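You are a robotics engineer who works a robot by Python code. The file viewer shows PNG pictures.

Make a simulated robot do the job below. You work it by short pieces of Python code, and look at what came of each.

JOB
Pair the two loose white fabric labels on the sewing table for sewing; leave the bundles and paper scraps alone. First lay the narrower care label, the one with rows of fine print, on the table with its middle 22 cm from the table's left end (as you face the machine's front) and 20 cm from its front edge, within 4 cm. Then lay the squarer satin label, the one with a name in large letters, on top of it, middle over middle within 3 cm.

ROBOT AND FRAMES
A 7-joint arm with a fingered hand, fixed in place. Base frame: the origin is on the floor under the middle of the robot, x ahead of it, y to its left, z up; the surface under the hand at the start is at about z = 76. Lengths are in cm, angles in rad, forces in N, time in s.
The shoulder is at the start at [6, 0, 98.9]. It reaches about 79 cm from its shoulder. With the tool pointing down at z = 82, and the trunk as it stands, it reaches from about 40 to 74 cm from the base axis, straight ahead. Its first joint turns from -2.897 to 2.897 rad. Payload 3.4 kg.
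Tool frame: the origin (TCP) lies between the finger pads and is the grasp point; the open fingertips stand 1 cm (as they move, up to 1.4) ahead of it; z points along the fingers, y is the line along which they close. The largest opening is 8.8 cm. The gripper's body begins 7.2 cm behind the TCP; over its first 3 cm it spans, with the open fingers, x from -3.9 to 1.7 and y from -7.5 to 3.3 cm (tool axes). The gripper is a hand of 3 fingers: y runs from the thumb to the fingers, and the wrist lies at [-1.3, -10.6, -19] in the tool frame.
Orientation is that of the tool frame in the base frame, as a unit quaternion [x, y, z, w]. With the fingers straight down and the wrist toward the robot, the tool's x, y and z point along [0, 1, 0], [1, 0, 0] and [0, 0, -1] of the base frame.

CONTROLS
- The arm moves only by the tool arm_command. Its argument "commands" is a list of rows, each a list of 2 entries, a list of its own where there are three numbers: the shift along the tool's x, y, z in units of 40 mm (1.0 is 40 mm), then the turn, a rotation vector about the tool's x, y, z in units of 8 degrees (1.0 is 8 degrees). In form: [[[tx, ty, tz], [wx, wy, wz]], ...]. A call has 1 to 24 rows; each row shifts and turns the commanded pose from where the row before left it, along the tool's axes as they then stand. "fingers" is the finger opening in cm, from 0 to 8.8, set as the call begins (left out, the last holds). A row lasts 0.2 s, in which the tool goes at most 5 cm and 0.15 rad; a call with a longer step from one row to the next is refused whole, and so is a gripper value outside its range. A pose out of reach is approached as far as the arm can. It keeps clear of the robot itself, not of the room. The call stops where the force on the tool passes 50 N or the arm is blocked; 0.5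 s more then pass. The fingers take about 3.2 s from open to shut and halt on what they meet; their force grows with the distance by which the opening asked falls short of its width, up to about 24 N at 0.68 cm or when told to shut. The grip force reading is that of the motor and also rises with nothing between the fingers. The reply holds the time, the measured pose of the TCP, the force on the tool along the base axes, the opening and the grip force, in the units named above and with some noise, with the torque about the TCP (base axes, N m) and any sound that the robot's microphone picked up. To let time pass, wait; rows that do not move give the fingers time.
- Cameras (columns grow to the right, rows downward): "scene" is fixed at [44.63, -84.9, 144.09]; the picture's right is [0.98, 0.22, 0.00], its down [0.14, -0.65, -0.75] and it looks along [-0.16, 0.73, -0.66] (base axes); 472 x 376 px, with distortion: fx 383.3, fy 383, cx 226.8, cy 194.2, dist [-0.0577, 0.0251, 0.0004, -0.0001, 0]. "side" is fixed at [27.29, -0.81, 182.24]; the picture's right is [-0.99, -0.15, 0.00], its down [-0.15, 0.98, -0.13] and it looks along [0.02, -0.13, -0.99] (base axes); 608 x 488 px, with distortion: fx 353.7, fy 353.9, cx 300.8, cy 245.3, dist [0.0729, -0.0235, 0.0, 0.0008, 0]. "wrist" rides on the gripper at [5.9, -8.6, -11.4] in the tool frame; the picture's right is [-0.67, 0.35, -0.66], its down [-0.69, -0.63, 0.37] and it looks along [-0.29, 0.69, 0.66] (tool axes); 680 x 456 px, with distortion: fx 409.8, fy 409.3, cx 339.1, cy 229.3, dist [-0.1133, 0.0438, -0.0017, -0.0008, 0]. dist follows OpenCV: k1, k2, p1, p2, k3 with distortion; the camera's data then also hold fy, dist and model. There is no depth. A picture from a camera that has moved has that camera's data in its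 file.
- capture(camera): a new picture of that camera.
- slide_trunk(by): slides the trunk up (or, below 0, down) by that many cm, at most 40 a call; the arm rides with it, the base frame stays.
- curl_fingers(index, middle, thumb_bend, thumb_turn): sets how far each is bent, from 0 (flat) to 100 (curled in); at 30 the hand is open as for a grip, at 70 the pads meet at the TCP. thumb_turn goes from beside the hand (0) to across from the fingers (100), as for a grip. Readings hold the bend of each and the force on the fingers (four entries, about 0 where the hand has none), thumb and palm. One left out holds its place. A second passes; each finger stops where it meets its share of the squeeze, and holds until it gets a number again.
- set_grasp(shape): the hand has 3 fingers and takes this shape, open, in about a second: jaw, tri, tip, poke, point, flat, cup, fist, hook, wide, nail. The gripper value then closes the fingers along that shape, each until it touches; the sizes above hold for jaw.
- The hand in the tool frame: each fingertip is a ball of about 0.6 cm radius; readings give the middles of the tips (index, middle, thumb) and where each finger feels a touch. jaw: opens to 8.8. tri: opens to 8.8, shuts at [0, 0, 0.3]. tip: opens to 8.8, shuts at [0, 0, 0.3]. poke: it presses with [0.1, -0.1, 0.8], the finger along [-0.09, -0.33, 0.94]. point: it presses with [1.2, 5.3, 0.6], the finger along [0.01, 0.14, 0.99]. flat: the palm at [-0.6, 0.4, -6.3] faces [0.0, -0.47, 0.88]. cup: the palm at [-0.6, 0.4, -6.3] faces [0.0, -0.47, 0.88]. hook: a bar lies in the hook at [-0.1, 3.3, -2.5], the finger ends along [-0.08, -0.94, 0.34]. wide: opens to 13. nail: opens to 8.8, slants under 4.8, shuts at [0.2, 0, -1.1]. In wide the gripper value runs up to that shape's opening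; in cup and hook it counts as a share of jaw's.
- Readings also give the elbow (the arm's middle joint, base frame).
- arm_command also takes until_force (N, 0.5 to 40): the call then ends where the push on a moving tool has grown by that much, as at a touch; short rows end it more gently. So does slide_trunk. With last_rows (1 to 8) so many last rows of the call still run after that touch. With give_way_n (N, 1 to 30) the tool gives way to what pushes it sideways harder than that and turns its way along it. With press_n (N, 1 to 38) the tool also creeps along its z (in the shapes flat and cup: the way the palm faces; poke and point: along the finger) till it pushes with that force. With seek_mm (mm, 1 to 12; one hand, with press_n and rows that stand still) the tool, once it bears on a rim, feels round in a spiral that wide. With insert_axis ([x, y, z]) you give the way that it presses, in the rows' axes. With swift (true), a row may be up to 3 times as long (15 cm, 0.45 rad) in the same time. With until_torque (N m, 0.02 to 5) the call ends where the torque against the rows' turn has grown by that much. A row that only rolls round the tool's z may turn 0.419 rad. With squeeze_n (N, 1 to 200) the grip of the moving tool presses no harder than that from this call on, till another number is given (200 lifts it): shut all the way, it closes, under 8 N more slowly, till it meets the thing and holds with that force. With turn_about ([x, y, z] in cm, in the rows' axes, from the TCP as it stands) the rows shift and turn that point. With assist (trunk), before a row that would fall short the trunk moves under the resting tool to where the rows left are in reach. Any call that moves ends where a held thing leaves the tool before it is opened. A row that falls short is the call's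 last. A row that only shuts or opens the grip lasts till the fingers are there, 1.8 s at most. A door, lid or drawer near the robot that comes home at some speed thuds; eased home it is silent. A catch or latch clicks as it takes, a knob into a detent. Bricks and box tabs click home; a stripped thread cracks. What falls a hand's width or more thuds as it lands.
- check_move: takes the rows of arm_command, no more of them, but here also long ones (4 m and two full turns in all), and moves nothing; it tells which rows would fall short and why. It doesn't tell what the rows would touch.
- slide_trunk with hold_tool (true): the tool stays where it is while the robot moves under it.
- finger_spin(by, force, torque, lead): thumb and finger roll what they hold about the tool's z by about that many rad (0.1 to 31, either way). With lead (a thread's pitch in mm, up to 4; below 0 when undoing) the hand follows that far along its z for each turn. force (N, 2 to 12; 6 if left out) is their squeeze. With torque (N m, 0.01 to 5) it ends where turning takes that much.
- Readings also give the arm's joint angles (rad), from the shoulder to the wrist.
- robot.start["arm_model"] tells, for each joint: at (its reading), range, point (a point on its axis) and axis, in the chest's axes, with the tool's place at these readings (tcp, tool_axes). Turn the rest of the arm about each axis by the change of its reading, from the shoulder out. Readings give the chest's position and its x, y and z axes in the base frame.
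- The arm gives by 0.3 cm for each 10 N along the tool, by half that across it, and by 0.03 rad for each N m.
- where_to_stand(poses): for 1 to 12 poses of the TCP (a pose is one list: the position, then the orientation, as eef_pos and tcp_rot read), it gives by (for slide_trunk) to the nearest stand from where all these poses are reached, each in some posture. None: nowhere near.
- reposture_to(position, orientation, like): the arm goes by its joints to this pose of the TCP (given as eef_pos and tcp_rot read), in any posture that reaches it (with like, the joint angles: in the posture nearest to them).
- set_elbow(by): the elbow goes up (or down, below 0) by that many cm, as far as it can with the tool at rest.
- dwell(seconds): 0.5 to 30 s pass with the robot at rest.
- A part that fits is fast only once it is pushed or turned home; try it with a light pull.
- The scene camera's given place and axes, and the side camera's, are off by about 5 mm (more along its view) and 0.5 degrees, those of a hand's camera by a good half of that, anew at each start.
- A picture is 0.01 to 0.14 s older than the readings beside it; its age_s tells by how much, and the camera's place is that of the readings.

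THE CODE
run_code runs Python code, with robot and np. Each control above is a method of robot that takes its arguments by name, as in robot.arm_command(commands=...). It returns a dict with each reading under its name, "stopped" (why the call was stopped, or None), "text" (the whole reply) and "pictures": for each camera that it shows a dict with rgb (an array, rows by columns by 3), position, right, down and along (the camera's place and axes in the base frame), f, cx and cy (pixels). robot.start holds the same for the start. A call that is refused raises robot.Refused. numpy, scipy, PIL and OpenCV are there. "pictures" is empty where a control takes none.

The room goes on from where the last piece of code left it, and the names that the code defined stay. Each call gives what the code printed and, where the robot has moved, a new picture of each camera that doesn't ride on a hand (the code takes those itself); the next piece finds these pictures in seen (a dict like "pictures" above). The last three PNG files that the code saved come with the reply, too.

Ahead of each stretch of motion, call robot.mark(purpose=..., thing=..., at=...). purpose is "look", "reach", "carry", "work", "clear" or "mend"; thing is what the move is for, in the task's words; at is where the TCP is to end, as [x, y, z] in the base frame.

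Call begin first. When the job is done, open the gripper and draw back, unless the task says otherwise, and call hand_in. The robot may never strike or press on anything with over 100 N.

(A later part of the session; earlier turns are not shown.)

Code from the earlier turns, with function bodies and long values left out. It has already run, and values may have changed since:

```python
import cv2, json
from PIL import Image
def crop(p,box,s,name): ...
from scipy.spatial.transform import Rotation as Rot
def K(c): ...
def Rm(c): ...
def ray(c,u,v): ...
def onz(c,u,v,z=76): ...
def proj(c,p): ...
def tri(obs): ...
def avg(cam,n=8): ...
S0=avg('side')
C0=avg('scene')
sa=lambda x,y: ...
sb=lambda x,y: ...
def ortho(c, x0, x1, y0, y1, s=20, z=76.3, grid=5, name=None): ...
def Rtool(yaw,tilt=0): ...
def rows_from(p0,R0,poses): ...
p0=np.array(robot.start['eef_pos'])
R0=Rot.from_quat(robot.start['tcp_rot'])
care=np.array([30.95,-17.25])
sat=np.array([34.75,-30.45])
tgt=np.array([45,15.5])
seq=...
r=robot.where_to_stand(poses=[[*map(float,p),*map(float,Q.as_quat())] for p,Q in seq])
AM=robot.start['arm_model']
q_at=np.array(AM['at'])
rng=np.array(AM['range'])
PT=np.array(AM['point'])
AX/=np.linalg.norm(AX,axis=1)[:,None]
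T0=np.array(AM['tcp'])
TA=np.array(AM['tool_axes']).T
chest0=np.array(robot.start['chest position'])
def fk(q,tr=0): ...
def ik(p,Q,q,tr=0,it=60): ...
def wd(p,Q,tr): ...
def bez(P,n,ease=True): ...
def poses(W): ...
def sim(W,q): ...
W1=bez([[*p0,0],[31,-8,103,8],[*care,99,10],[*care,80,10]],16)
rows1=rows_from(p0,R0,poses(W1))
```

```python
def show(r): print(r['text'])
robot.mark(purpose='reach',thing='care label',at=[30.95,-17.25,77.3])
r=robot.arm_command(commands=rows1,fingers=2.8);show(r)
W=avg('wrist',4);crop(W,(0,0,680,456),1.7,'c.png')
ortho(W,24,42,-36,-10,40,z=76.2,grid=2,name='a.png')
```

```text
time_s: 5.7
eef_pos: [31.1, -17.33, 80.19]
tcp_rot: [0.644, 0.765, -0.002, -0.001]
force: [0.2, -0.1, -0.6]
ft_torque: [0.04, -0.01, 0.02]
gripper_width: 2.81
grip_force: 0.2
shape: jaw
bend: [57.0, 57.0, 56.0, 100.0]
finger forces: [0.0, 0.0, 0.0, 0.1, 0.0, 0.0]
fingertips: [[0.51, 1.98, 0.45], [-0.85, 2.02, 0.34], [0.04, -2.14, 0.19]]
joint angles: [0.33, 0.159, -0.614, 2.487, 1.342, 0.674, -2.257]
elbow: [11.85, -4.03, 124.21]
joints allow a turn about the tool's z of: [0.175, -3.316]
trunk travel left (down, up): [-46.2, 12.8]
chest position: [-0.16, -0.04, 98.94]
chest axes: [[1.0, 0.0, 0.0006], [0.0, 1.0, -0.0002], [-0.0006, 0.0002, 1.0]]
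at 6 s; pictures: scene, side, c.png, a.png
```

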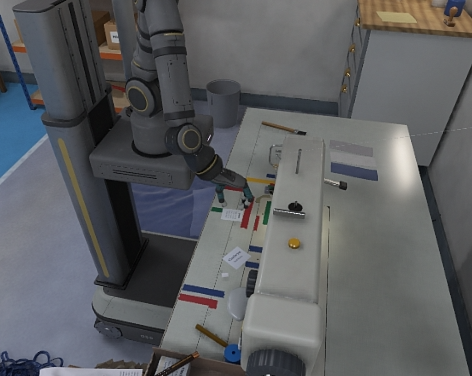

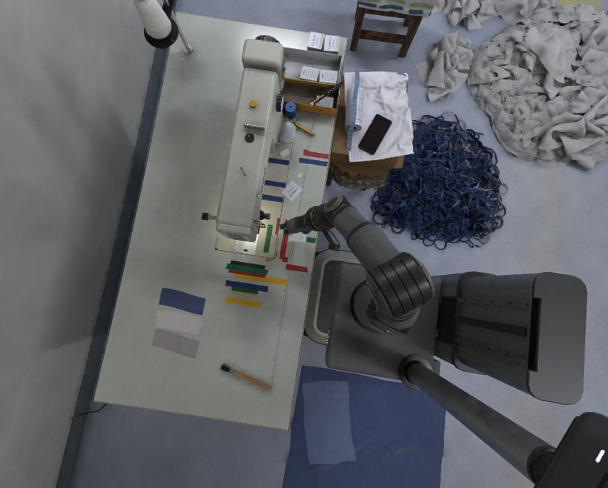

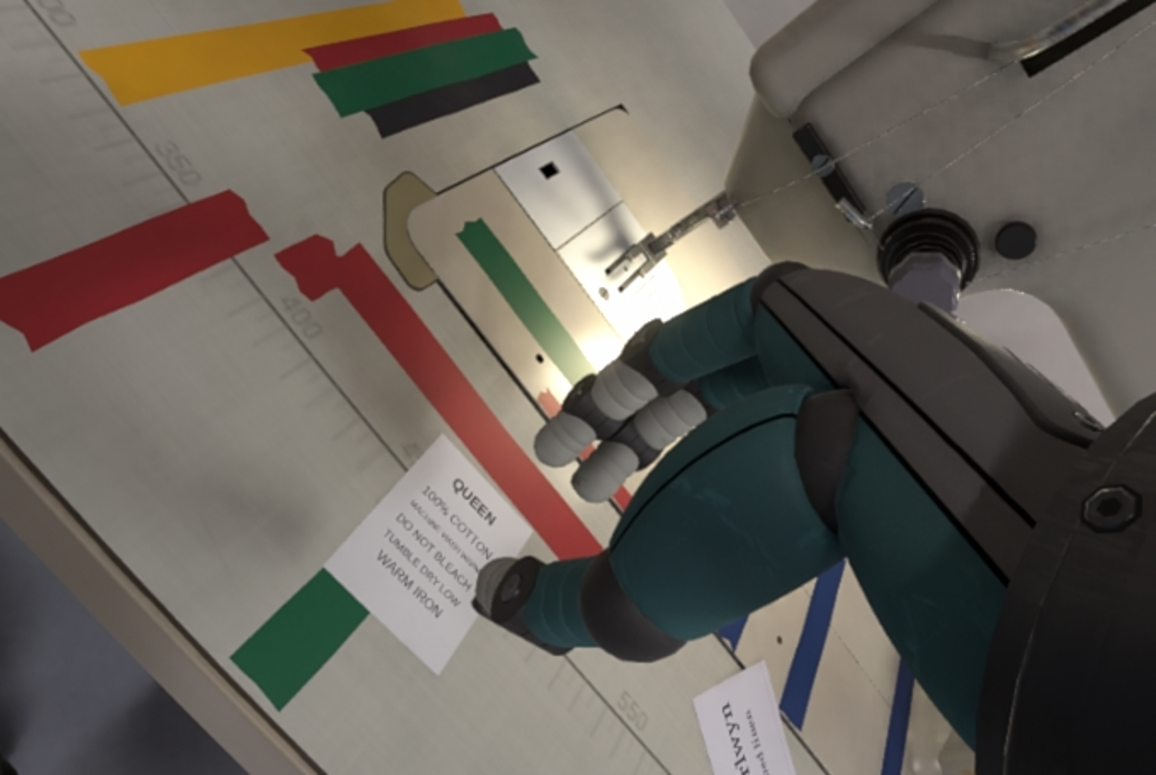

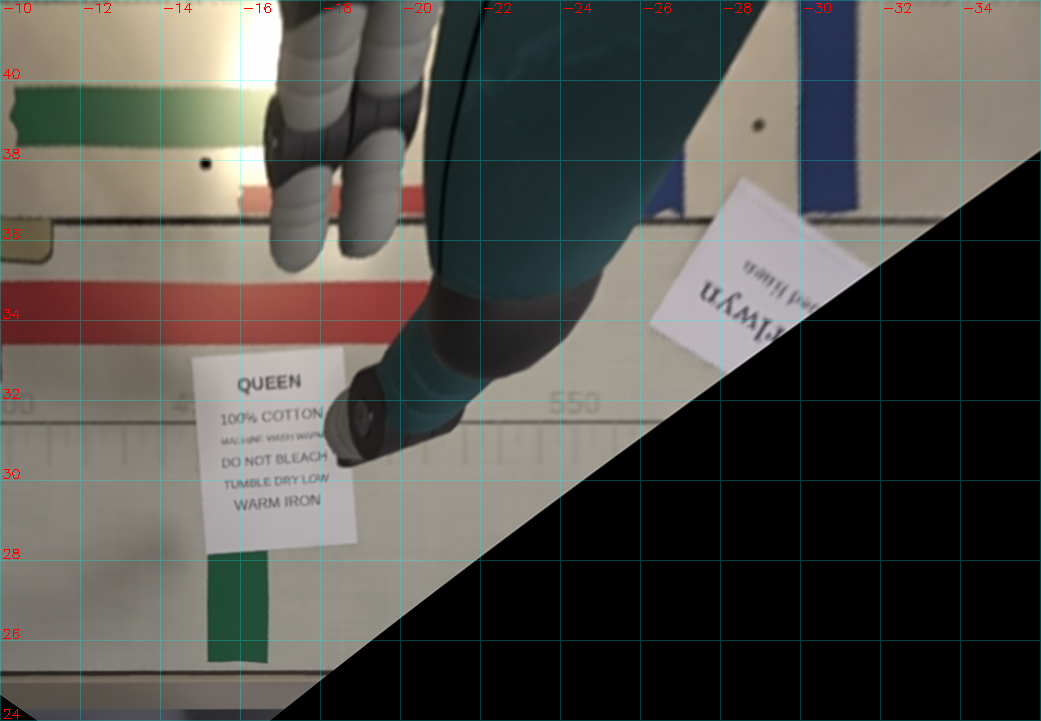

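```python
WA=W;rA=r
def pose(r): return np.array(r['eef_pos']),Rot.from_quat(r['tcp_rot'])
def tips(r):
    p,R=pose(r);return p+R.apply(np.array(r['fingertips']))
def overlay(c,pts,box,s,name,rad=0.6):
    im=np.array(Image.fromarray(c['rgb']).crop(box).resize((int((box[2]-box[0])*s),int((box[3]-box[1])*s)),Image.BICUBIC))
    for p,(u,v) in zip(pts,proj(c,pts)):
        d=np.linalg.norm(p-c['position']);cv2.circle(im,(int((u+.5-box[0])*s),int((v+.5-box[1])*s)),int(rad*c['f']/d*s),(255,0,0),1)
    Image.fromarray(im).save(name)
print(tips(r),W['position'])
overlay(W,tips(r),(170,180,450,410),4,'c.png')
for z in [75.5,75.75,76]:
    cs=np.array([onz(W,(x+.5)/1.7-.5,(y+.5)/1.7-.5,z) for x,y in [(442,432),(324,567),(439,675),(533,529)]]);print(z,cs.mean(0),np.linalg.norm(cs-np.roll(cs,1,0),axis=1))
ortho(W,24,42,-34,0,36,z=75.75,grid=2,name='a.png')
C=avg('scene',4);overlay(C,tips(r),(190,160,290,240),10,'b.png')
```

```text
[[ 32.96 -16.49  79.73]
 [ 33.23 -17.82  79.84]
 [ 28.98 -17.66  80.01]] [ 21.62 -12.99  91.37]
75.5 [ 31.2  -17.04  75.5 ] [3.95 5.16 3.93 5.16]
75.75 [ 31.05 -16.97  75.75] [3.89 5.08 3.87 5.08]
76 [ 30.89 -16.91  76.  ] [3.83 5.   3.8  5.  ]
at 6 s; pictures: c.png, a.png, b.png
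```

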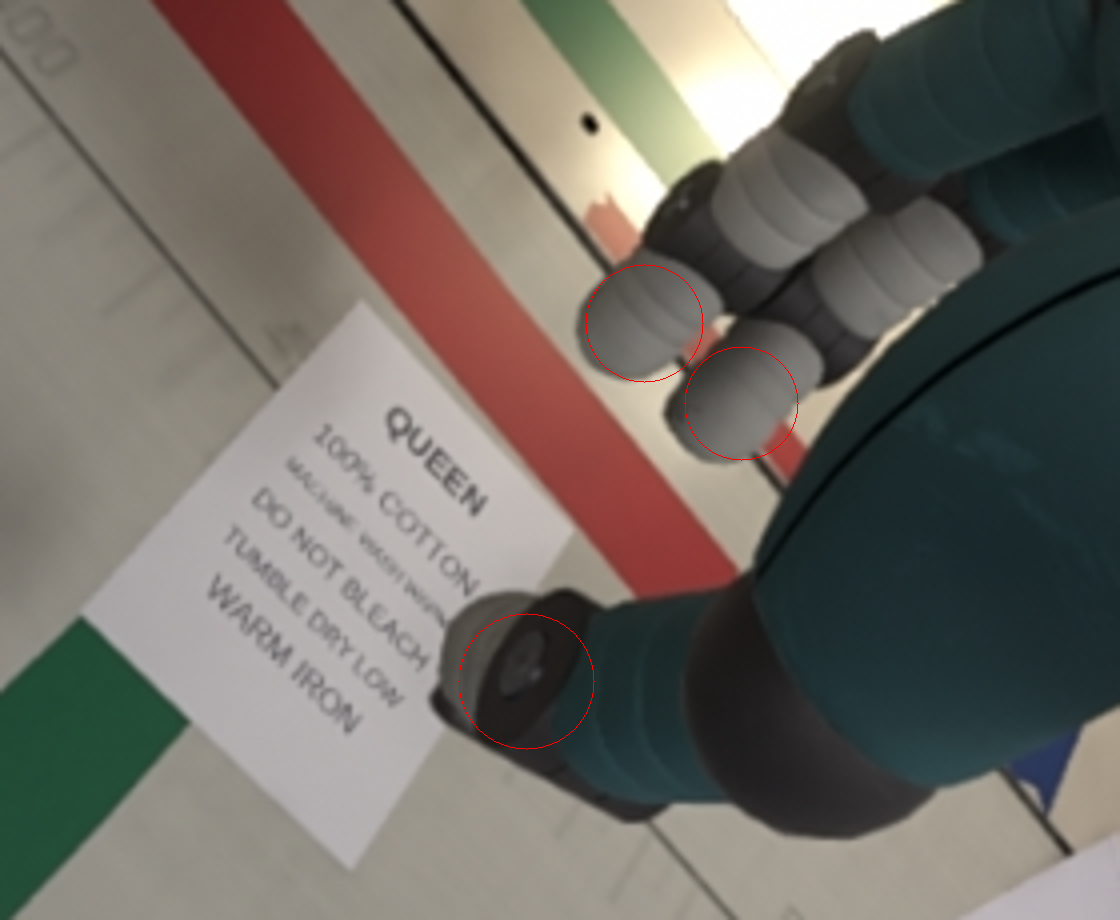

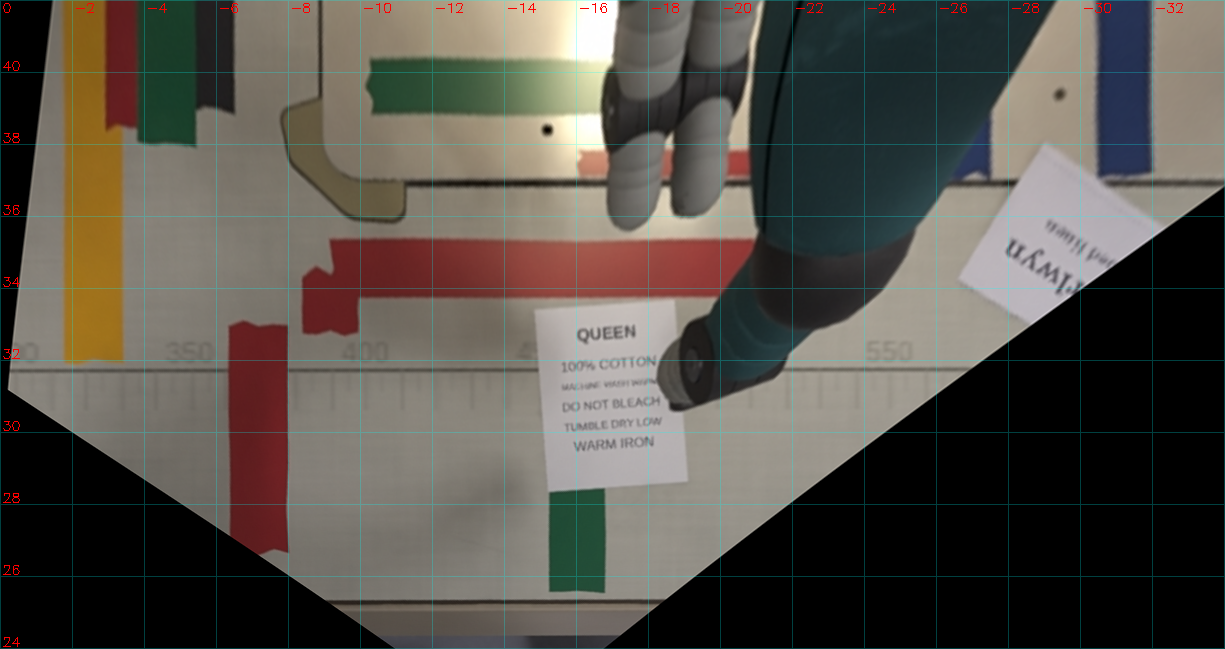

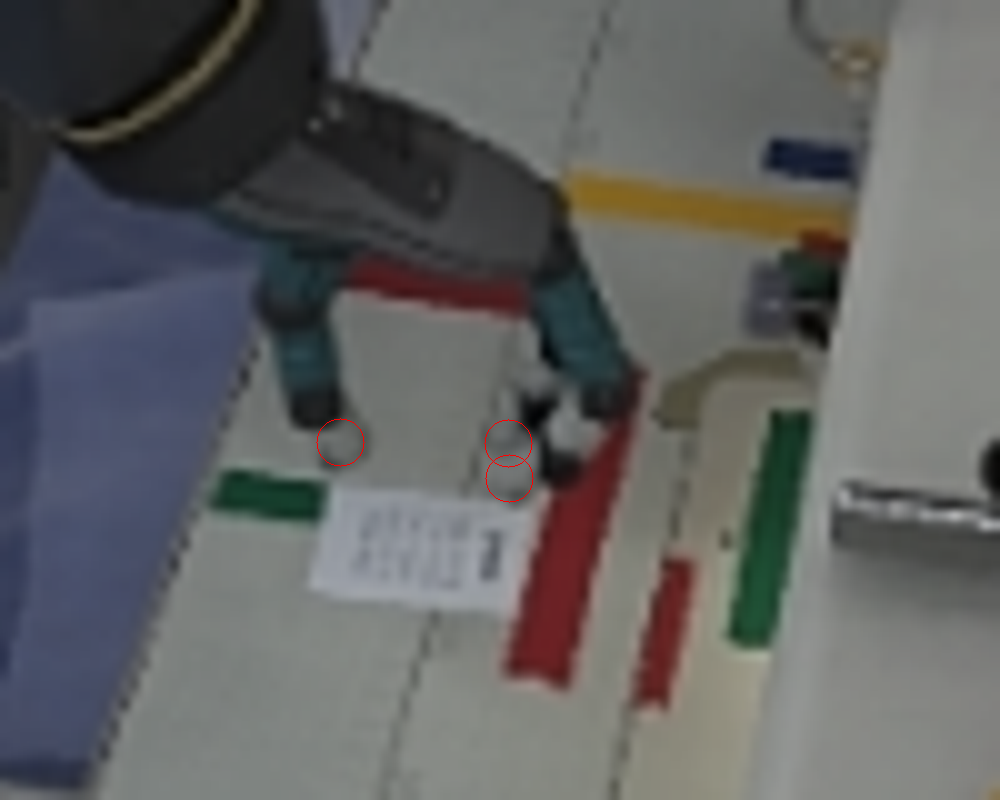

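```python
p,R=pose(r)
g=np.array([31.0,-17.05]);Q=Rtool(8)
from scipy.spatial.transform import Slerp
sl=Slerp([0,1],Rot.concatenate([R,Q]))
ps=[]
for f,z in [(.25,79.7),(.5,79.2),(.75,78.7),(1,78.2),(1,77.8),(1,77.5),(1,77.3),(1,77.15),(1,77.0),(1,76.88),(1,76.76),(1,76.64),(1,76.52),(1,76.4),(1,76.28)]:
    ps.append(([*(p[:2]+(g-p[:2])*f),z],sl(f)))
r=robot.arm_command(commands=rows_from(p,R,ps),fingers=2.5,until_force=2.0);show(r)
print(tips(r))
W=avg('wrist',4);overlay(W,tips(r),(170,180,450,410),4,'c.png')
```

```text
time_s: 8.2
eef_pos: [31.09, -17.04, 77.15]
tcp_rot: [0.654, 0.756, 0.002, 0.002]
force: [0.0, -0.3, 0.4]
ft_torque: [-0.01, 0.0, -0.01]
gripper_width: 2.48
grip_force: 0.1
shape: jaw
bend: [59.0, 59.0, 59.0, 100.0]
finger forces: [0.0, 0.1, 0.0, 0.1, 0.0, 0.0]
fingertips: [[0.56, 1.85, 0.33], [-0.88, 1.83, 0.37], [0.0, -1.86, 0.3]]
joint angles: [0.363, 0.288, -0.571, 2.508, 1.581, 0.702, -2.47]
elbow: [14.91, -5.17, 123.39]
joints allow a turn about the tool's z of: [0.175, -3.316]
trunk travel left (down, up): [-46.2, 12.8]
chest position: [-0.16, -0.04, 98.94]
chest axes: [[1.0, 0.0, 0.0006], [0.0, 1.0, -0.0002], [-0.0006, 0.0002, 1.0]]
stopped in row 10: the force on the tool changed by as much as was asked; the commanded pose now lies on the row's line, as far along as the tool got
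[[ 32.84 -16.22  76.83]
 [ 33.03 -17.65  76.79]
 [ 29.25 -17.31  76.84]]
at 8 s; pictures: scene, side, c.png
```

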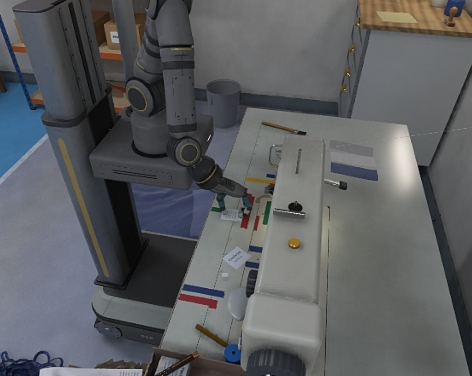

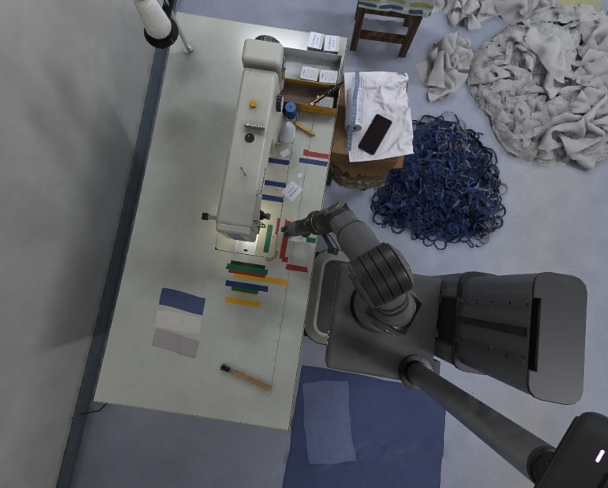

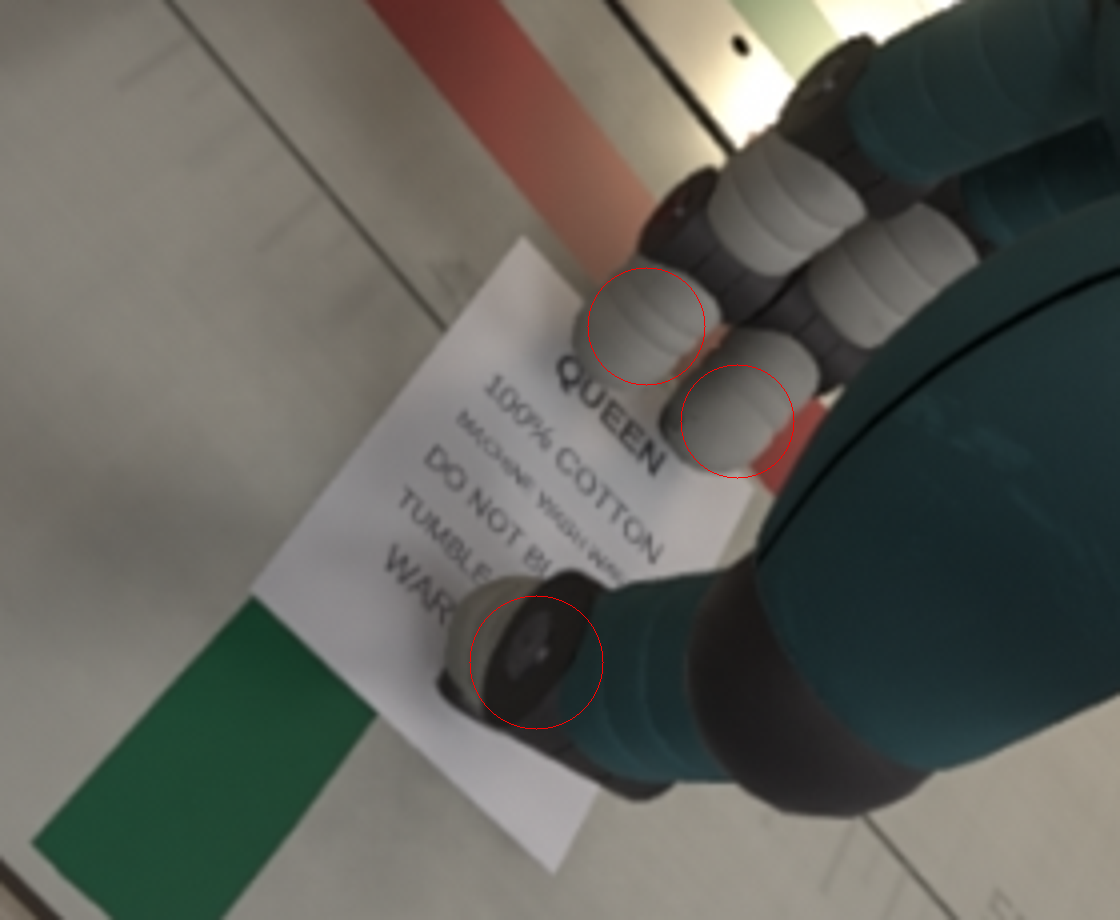

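```python
Z=[[0,0,0],[0,0,0]]
def brief(r):
    print({k:r[k] for k in ['time_s','eef_pos','force','gripper_width','grip_force','finger forces','fingertips','joint angles','stopped']})
    ex=[l for l in r['text'].split('\n') if not any(l.startswith(k) for k in ['time_s','eef_pos','tcp_rot','force','ft_torque','gripper_width','grip_force','shape','bend','finger forces','fingertips','joint','elbow','trunk','chest'])]
    if ex:print(ex)
r=robot.arm_command(commands=[Z]*4,press_n=4);brief(r)
r=robot.arm_command(commands=[Z]*7,press_n=4,fingers=0,squeeze_n=10);brief(r)
W=avg('wrist',4);overlay(W,tips(r),(170,180,450,410),4,'c.png')
C=avg('scene',4);crop(C,(190,170,290,250),10,'b.png')
```

```text
{'time_s': 9.2, 'eef_pos': [31.07, -17.08, 77.13], 'force': [0.2, 0.5, 3.6], 'gripper_width': 2.5, 'grip_force': 0.2, 'finger forces': [0.1, 0.0, 0.0, 0.0, 0.5, 0.0], 'fingertips': [[0.56, 1.85, 0.33], [-0.88, 1.83, 0.37], [-0.05, -1.89, 0.2]], 'joint angles': [0.363, 0.29, -0.572, 2.505, 1.581, 0.703, -2.47], 'stopped': None}
['mean force: [0.01, 0.38, 2.41]', 'touch: [-, -, [0.24, -2.21, 0.96]]']
{'time_s': 12.2, 'eef_pos': [31.11, -17.04, 77.11], 'force': [0.9, 0.5, 3.9], 'gripper_width': 0.0, 'grip_force': 9.6, 'finger forces': [0.0, 0.0, 0.1, 0.1, 0.0, 0.0], 'fingertips': [[0.14, 0.16, 0.31], [-0.77, -0.04, 0.4], [-0.07, -0.82, 0.38]], 'joint angles': [0.363, 0.286, -0.572, 2.505, 1.578, 0.702, -2.464], 'stopped': None}
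['mean force: [-0.32, 0.19, 4.24]']
at 12 s; pictures: scene, side, c.png, b.png
```

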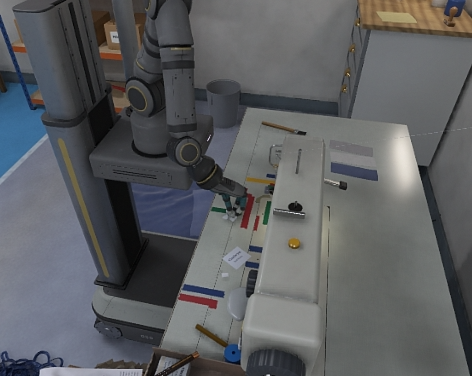

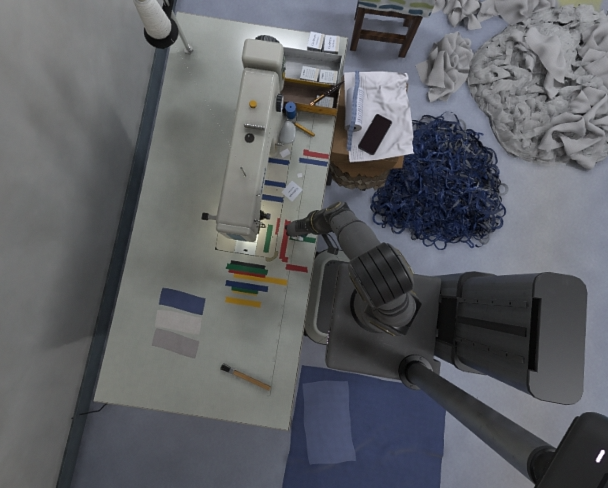

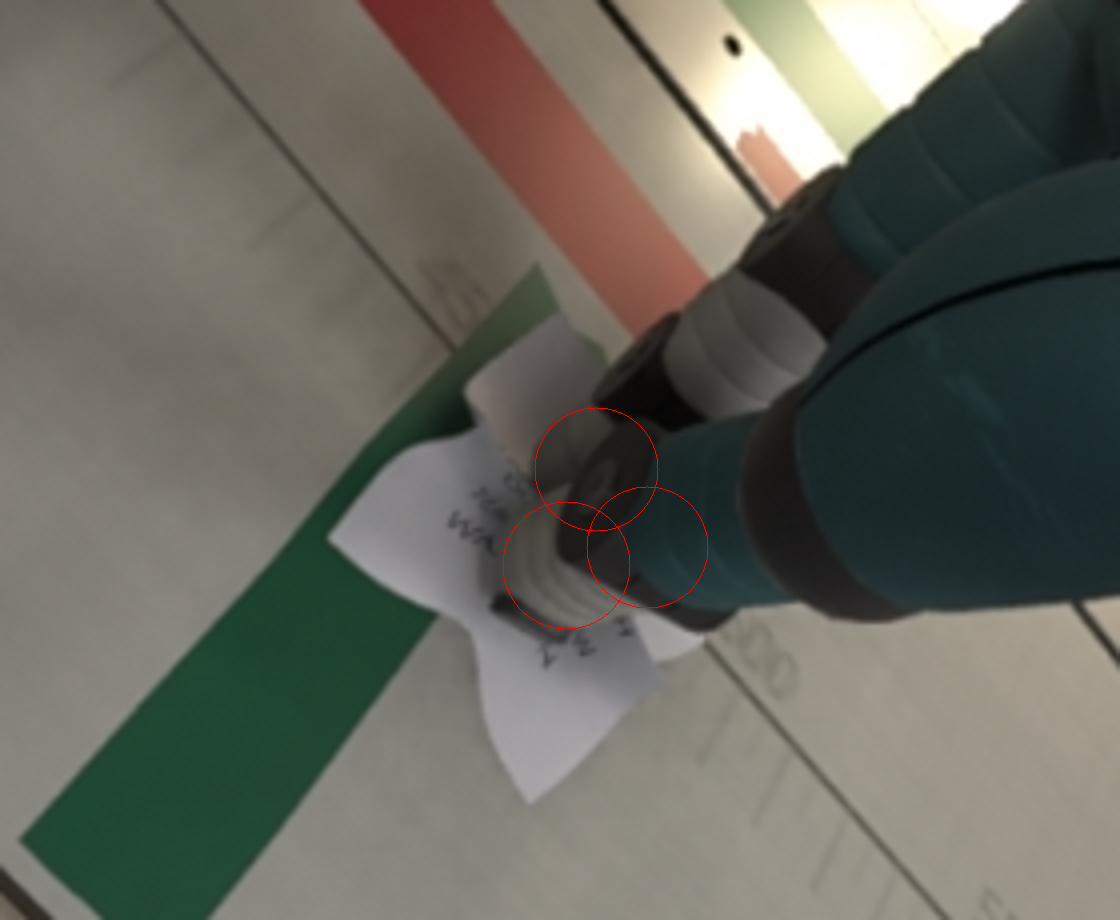

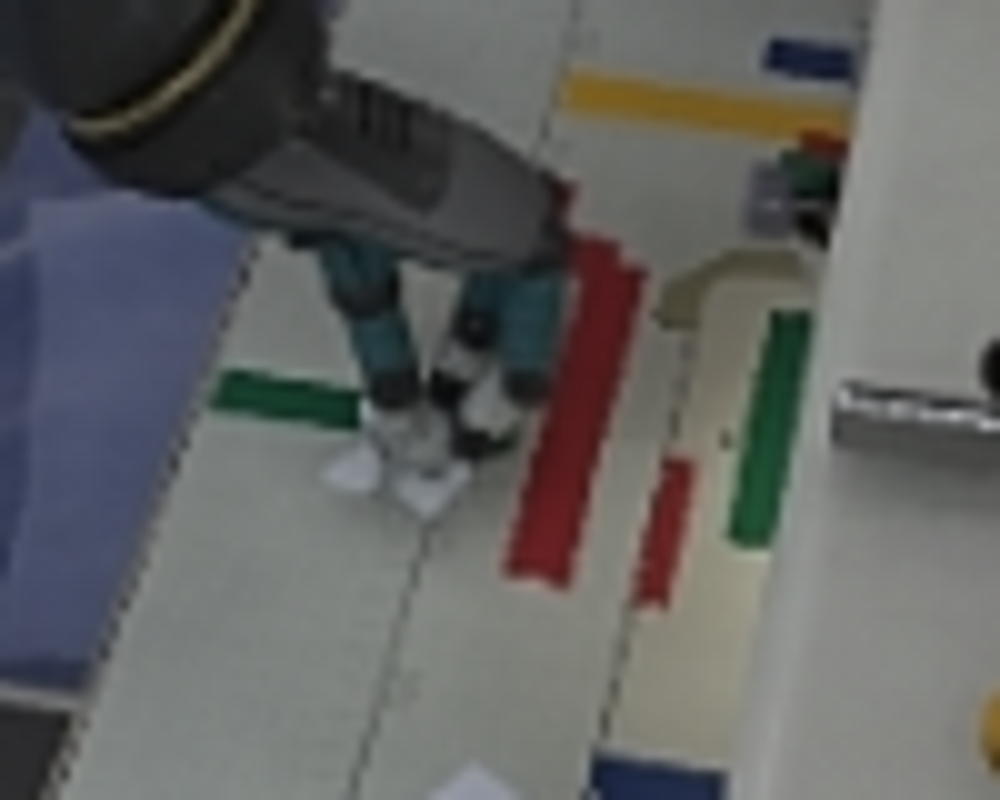

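```python
robot.mark(purpose='carry',thing='care label',at=[45.1,15.7,77.2])
p,R=pose(r)
ps=[([p[0],p[1],z],Rtool(y)) for z,y in [(77.5,8),(78.2,8),(79.1,10),(80.2,13)]]
r=robot.arm_command(commands=rows_from(p,R,ps));brief(r)
W=avg('wrist',4);crop(W,(170,180,450,410),4,'c.png')
C=avg('scene',4);crop(C,(190,170,290,250),10,'b.png')
```

```text
{'time_s': 13.5, 'eef_pos': [31.14, -17.22, 80.17], 'force': [0.7, 0.9, 0.7], 'gripper_width': 0.0, 'grip_force': 9.9, 'finger forces': [0.0, 0.1, 0.0, 0.0, 0.0, 0.0], 'fingertips': [[0.14, 0.16, 0.31], [-0.79, -0.29, 0.22], [0.13, -0.8, 0.3]], 'joint angles': [0.339, 0.168, -0.611, 2.477, 1.309, 0.705, -2.276], 'stopped': None}
at 14 s; pictures: scene, side, c.png, b.png
```

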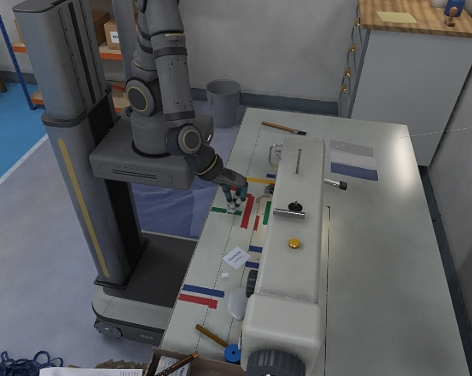

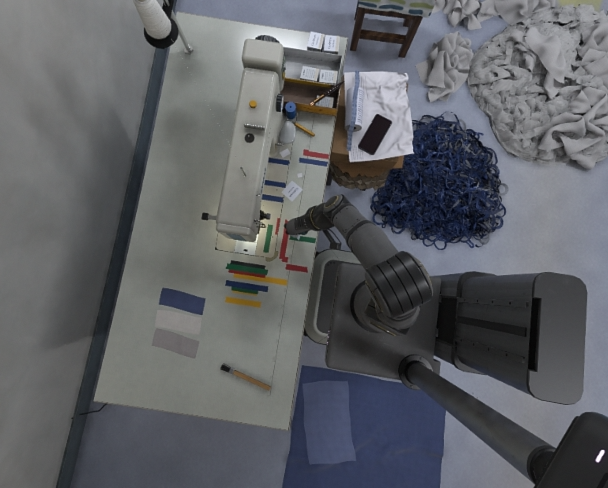

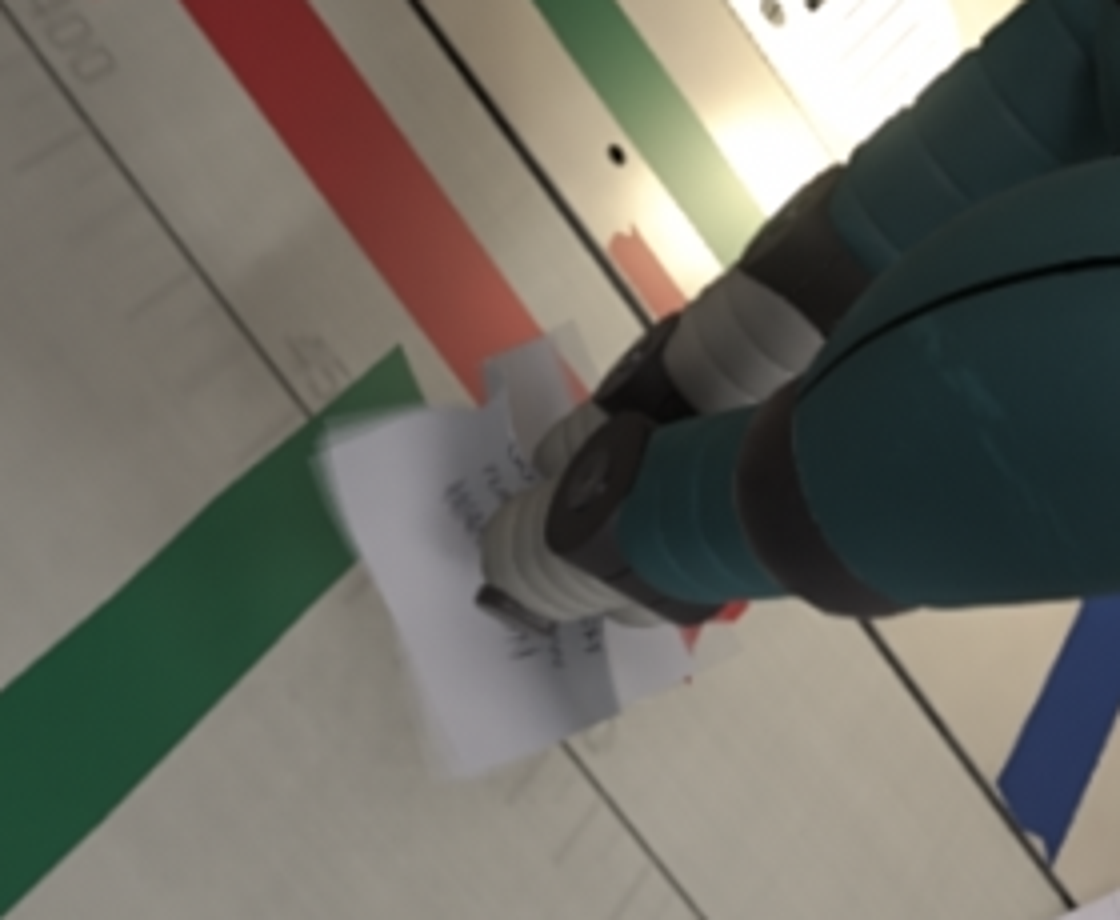

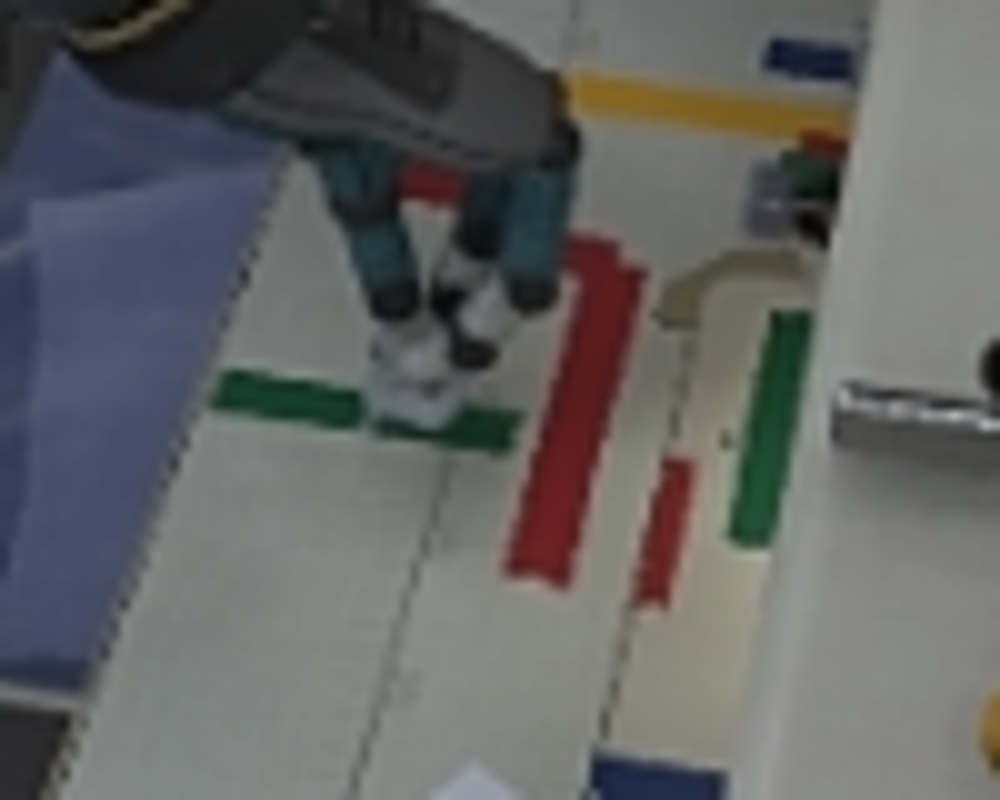

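```python
p,R=pose(r)
W2=bez([[*p,13],[32,-11,81.5,45],[38,0,82,52],[45.1,15.7,83,55],[45.1,15.7,79,55]],16)
rows2=rows_from(p,R,poses(W2))
print([round(wd(a,b,0),1) for a,b in poses(W2)]);print(W2)
print(max(np.linalg.norm(x[0])*4 for x in rows2),max(np.linalg.norm(x[1])*8 for x in rows2))
ims=[robot.capture(camera='wrist')['pictures']['wrist']['rgb'][230:400,220:390] for i in range(3)]
crop(np.hstack(ims),(0,0,510,170),3,'c.png')
print(robot.check_move(commands=rows2)['text'])
```

```text
[np.float64(26.0), np.float64(26.1), np.float64(26.1), np.float64(26.1), np.float64(26.1), np.float64(26.3), np.float64(26.6), np.float64(27.2), np.float64(28.1), np.float64(29.2), np.float64(30.4), np.float64(31.7), np.float64(32.9), np.float64(33.9), np.float64(34.5), np.float64(34.8)]
[[ 31.3  -16.31  80.35  17.31]
 [ 31.63 -14.95  80.58  22.68]
 [ 32.19 -13.16  80.83  28.26]
 [ 32.97 -11.02  81.08  33.48]
 [ 33.96  -8.58  81.31  38.09]
 [ 35.11  -5.9   81.51  42.  ]
 [ 36.38  -3.06  81.67  45.22]
 [ 37.72  -0.15  81.79  47.82]
 [ 39.07   2.76  81.85  49.88]
 [ 40.39   5.58  81.83  51.48]
 [ 41.63   8.22  81.72  52.69]
 [ 42.75  10.61  81.5   53.6 ]
 [ 43.7   12.66  81.14  54.25]
 [ 44.46  14.3   80.61  54.69]
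 [ 44.96  15.38  79.85  54.94]
 [ 45.1   15.7   79.    55.  ]]
3.2081290862171565 5.575277653808216
every row is in reach
fingertips at the last pose, as now bent (base frame): [[44.8, 16.2, 78.7], [45.3, 15.2, 78.7], [44.3, 15.3, 78.6]]
at 15 s; pictures: scene, side, c.png
```

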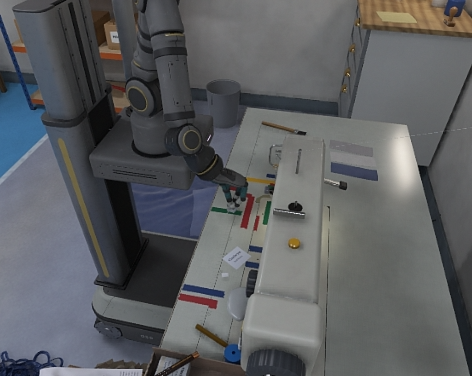

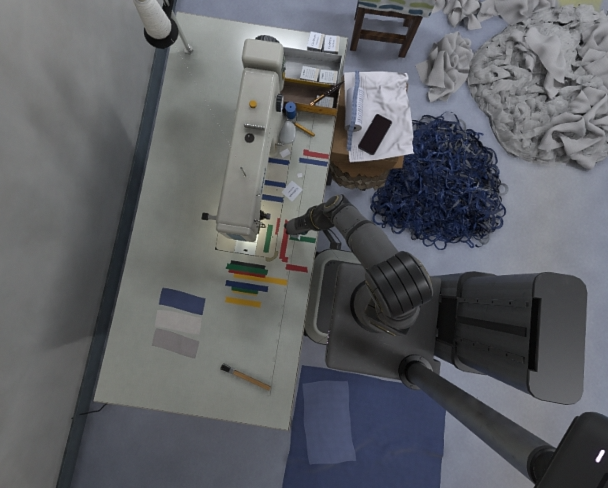

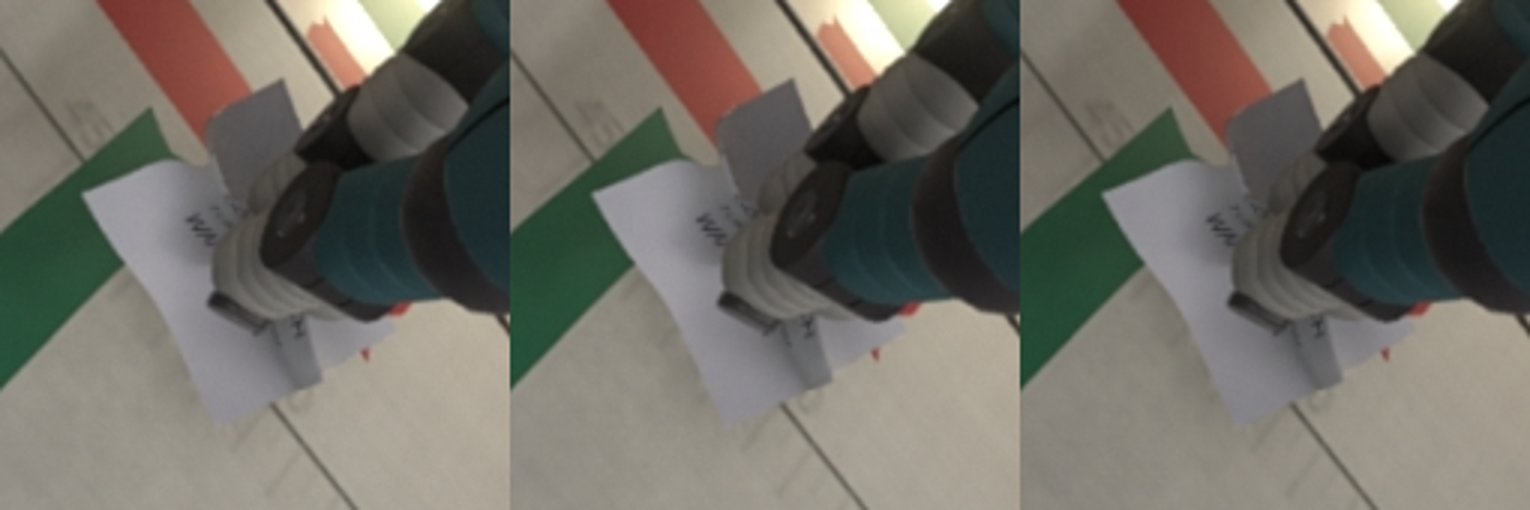

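```python
r=robot.arm_command(commands=rows2);brief(r)
W=robot.capture(camera='wrist')['pictures']['wrist'];crop(W,(170,180,450,410),4,'c.png')
```

```text
{'time_s': 19.0, 'eef_pos': [44.67, 15.84, 78.89], 'force': [-1.0, 0.7, 0.9], 'gripper_width': 0.0, 'grip_force': 10.4, 'finger forces': [0.0, 0.0, 0.0, 0.1, 0.0, 0.0], 'fingertips': [[0.23, 0.1, 0.28], [-0.71, -0.22, 0.31], [-0.03, -0.81, 0.43]], 'joint angles': [-0.222, 0.421, -0.035, 2.105, 1.321, 0.464, -1.95], 'stopped': None}
at 19 s; pictures: scene, side, c.png
```

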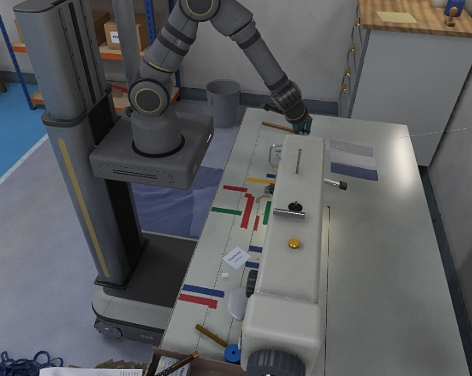

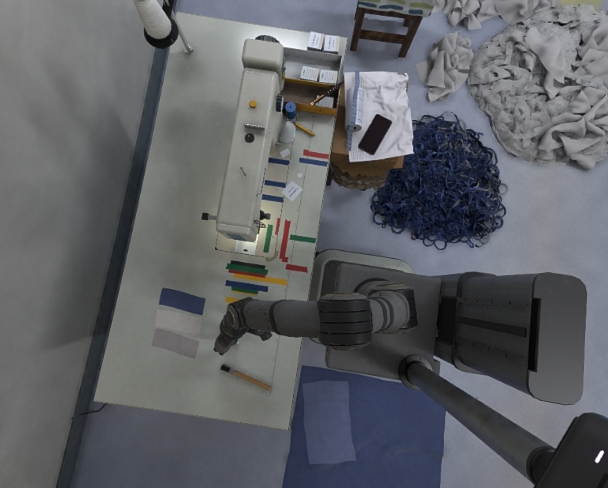

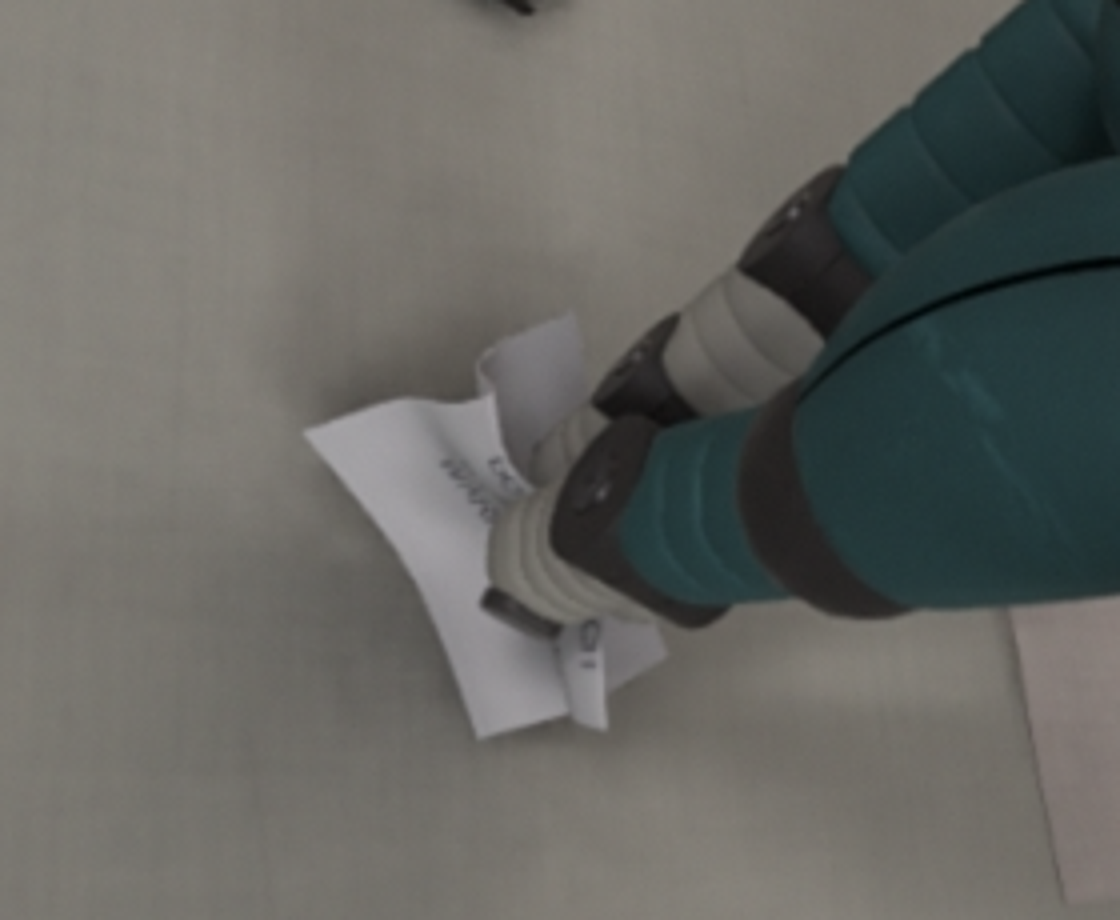

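```python
p,R=pose(r);g=np.array([45.15,15.9])
ps=[([*(p[:2]+(g-p[:2])*f),z],R) for f,z in [(.35,78.45),(.7,78.0),(1,77.65),(1,77.42),(1,77.28)]]
r=robot.arm_command(commands=rows_from(p,R,ps),until_force=3);brief(r)
robot.mark(purpose='clear',thing='care label',at=[45.15,15.9,81])
r=robot.arm_command(commands=[Z],fingers=2.4);brief(r)
W=robot.capture(camera='wrist')['pictures']['wrist'];crop(W,(170,180,450,410),4,'c.png')
```

```text
{'time_s': 20.6, 'eef_pos': [45.42, 15.96, 77.34], 'force': [0.5, 0.5, 0.2], 'gripper_width': 0.0, 'grip_force': 10.1, 'finger forces': [0.1, 0.1, 0.0, 0.0, 0.1, 0.1], 'fingertips': [[0.23, 0.1, 0.28], [-0.71, -0.22, 0.31], [-0.03, -0.81, 0.43]], 'joint angles': [-0.202, 0.48, -0.016, 2.079, 1.377, 0.452, -2.019], 'stopped': None}
{'time_s': 21.8, 'eef_pos': [45.4, 15.95, 77.36], 'force': [-0.5, -0.3, -1.0], 'gripper_width': 2.44, 'grip_force': 0.1, 'finger forces': [0.0, 0.0, 0.0, 0.0, 0.1, 0.0], 'fingertips': [[0.46, 1.86, 0.25], [-0.97, 1.77, 0.39], [0.0, -1.9, 0.2]], 'joint angles': [-0.202, 0.48, -0.016, 2.079, 1.377, 0.452, -2.019], 'stopped': None}
['mean force: [0.0, 0.09, 0.1]']
at 22 s; pictures: scene, side, c.png
```

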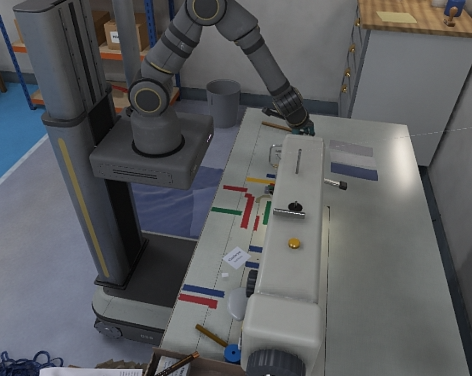

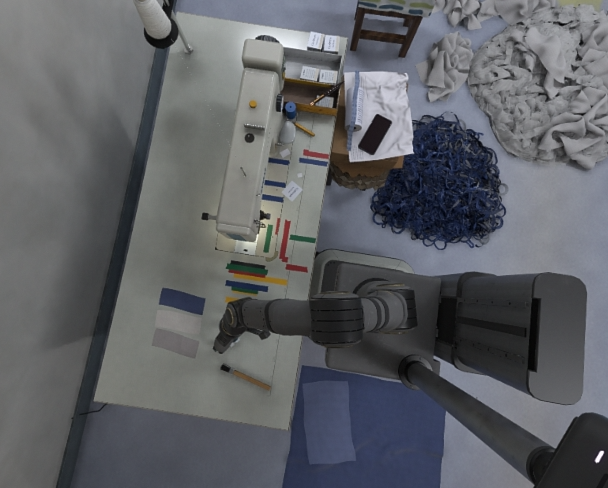

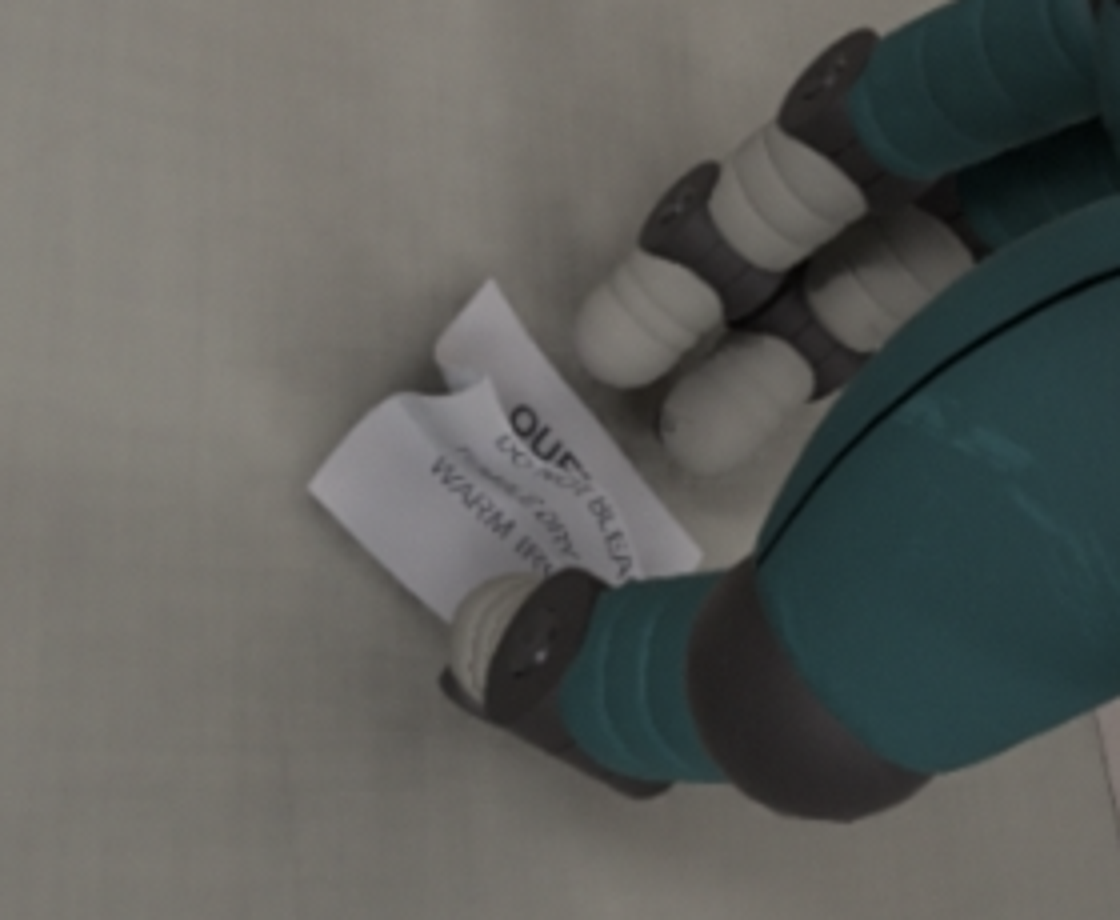

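```python
W=avg('wrist',4);WB=W;crop(W,(220,220,400,380),6,'c.png')
ortho(W,40,51,10,21,80,z=75.85,grid=1,name='a.png')
S=avg('side',6);crop(S,(195,315,265,385),12,'b.png')
print(tips(r))
```

```text
[[46.08 17.74 77.11]
 [47.2  16.85 76.96]
 [44.32 14.39 77.17]]
at 22 s; pictures: c.png, a.png, b.png
```

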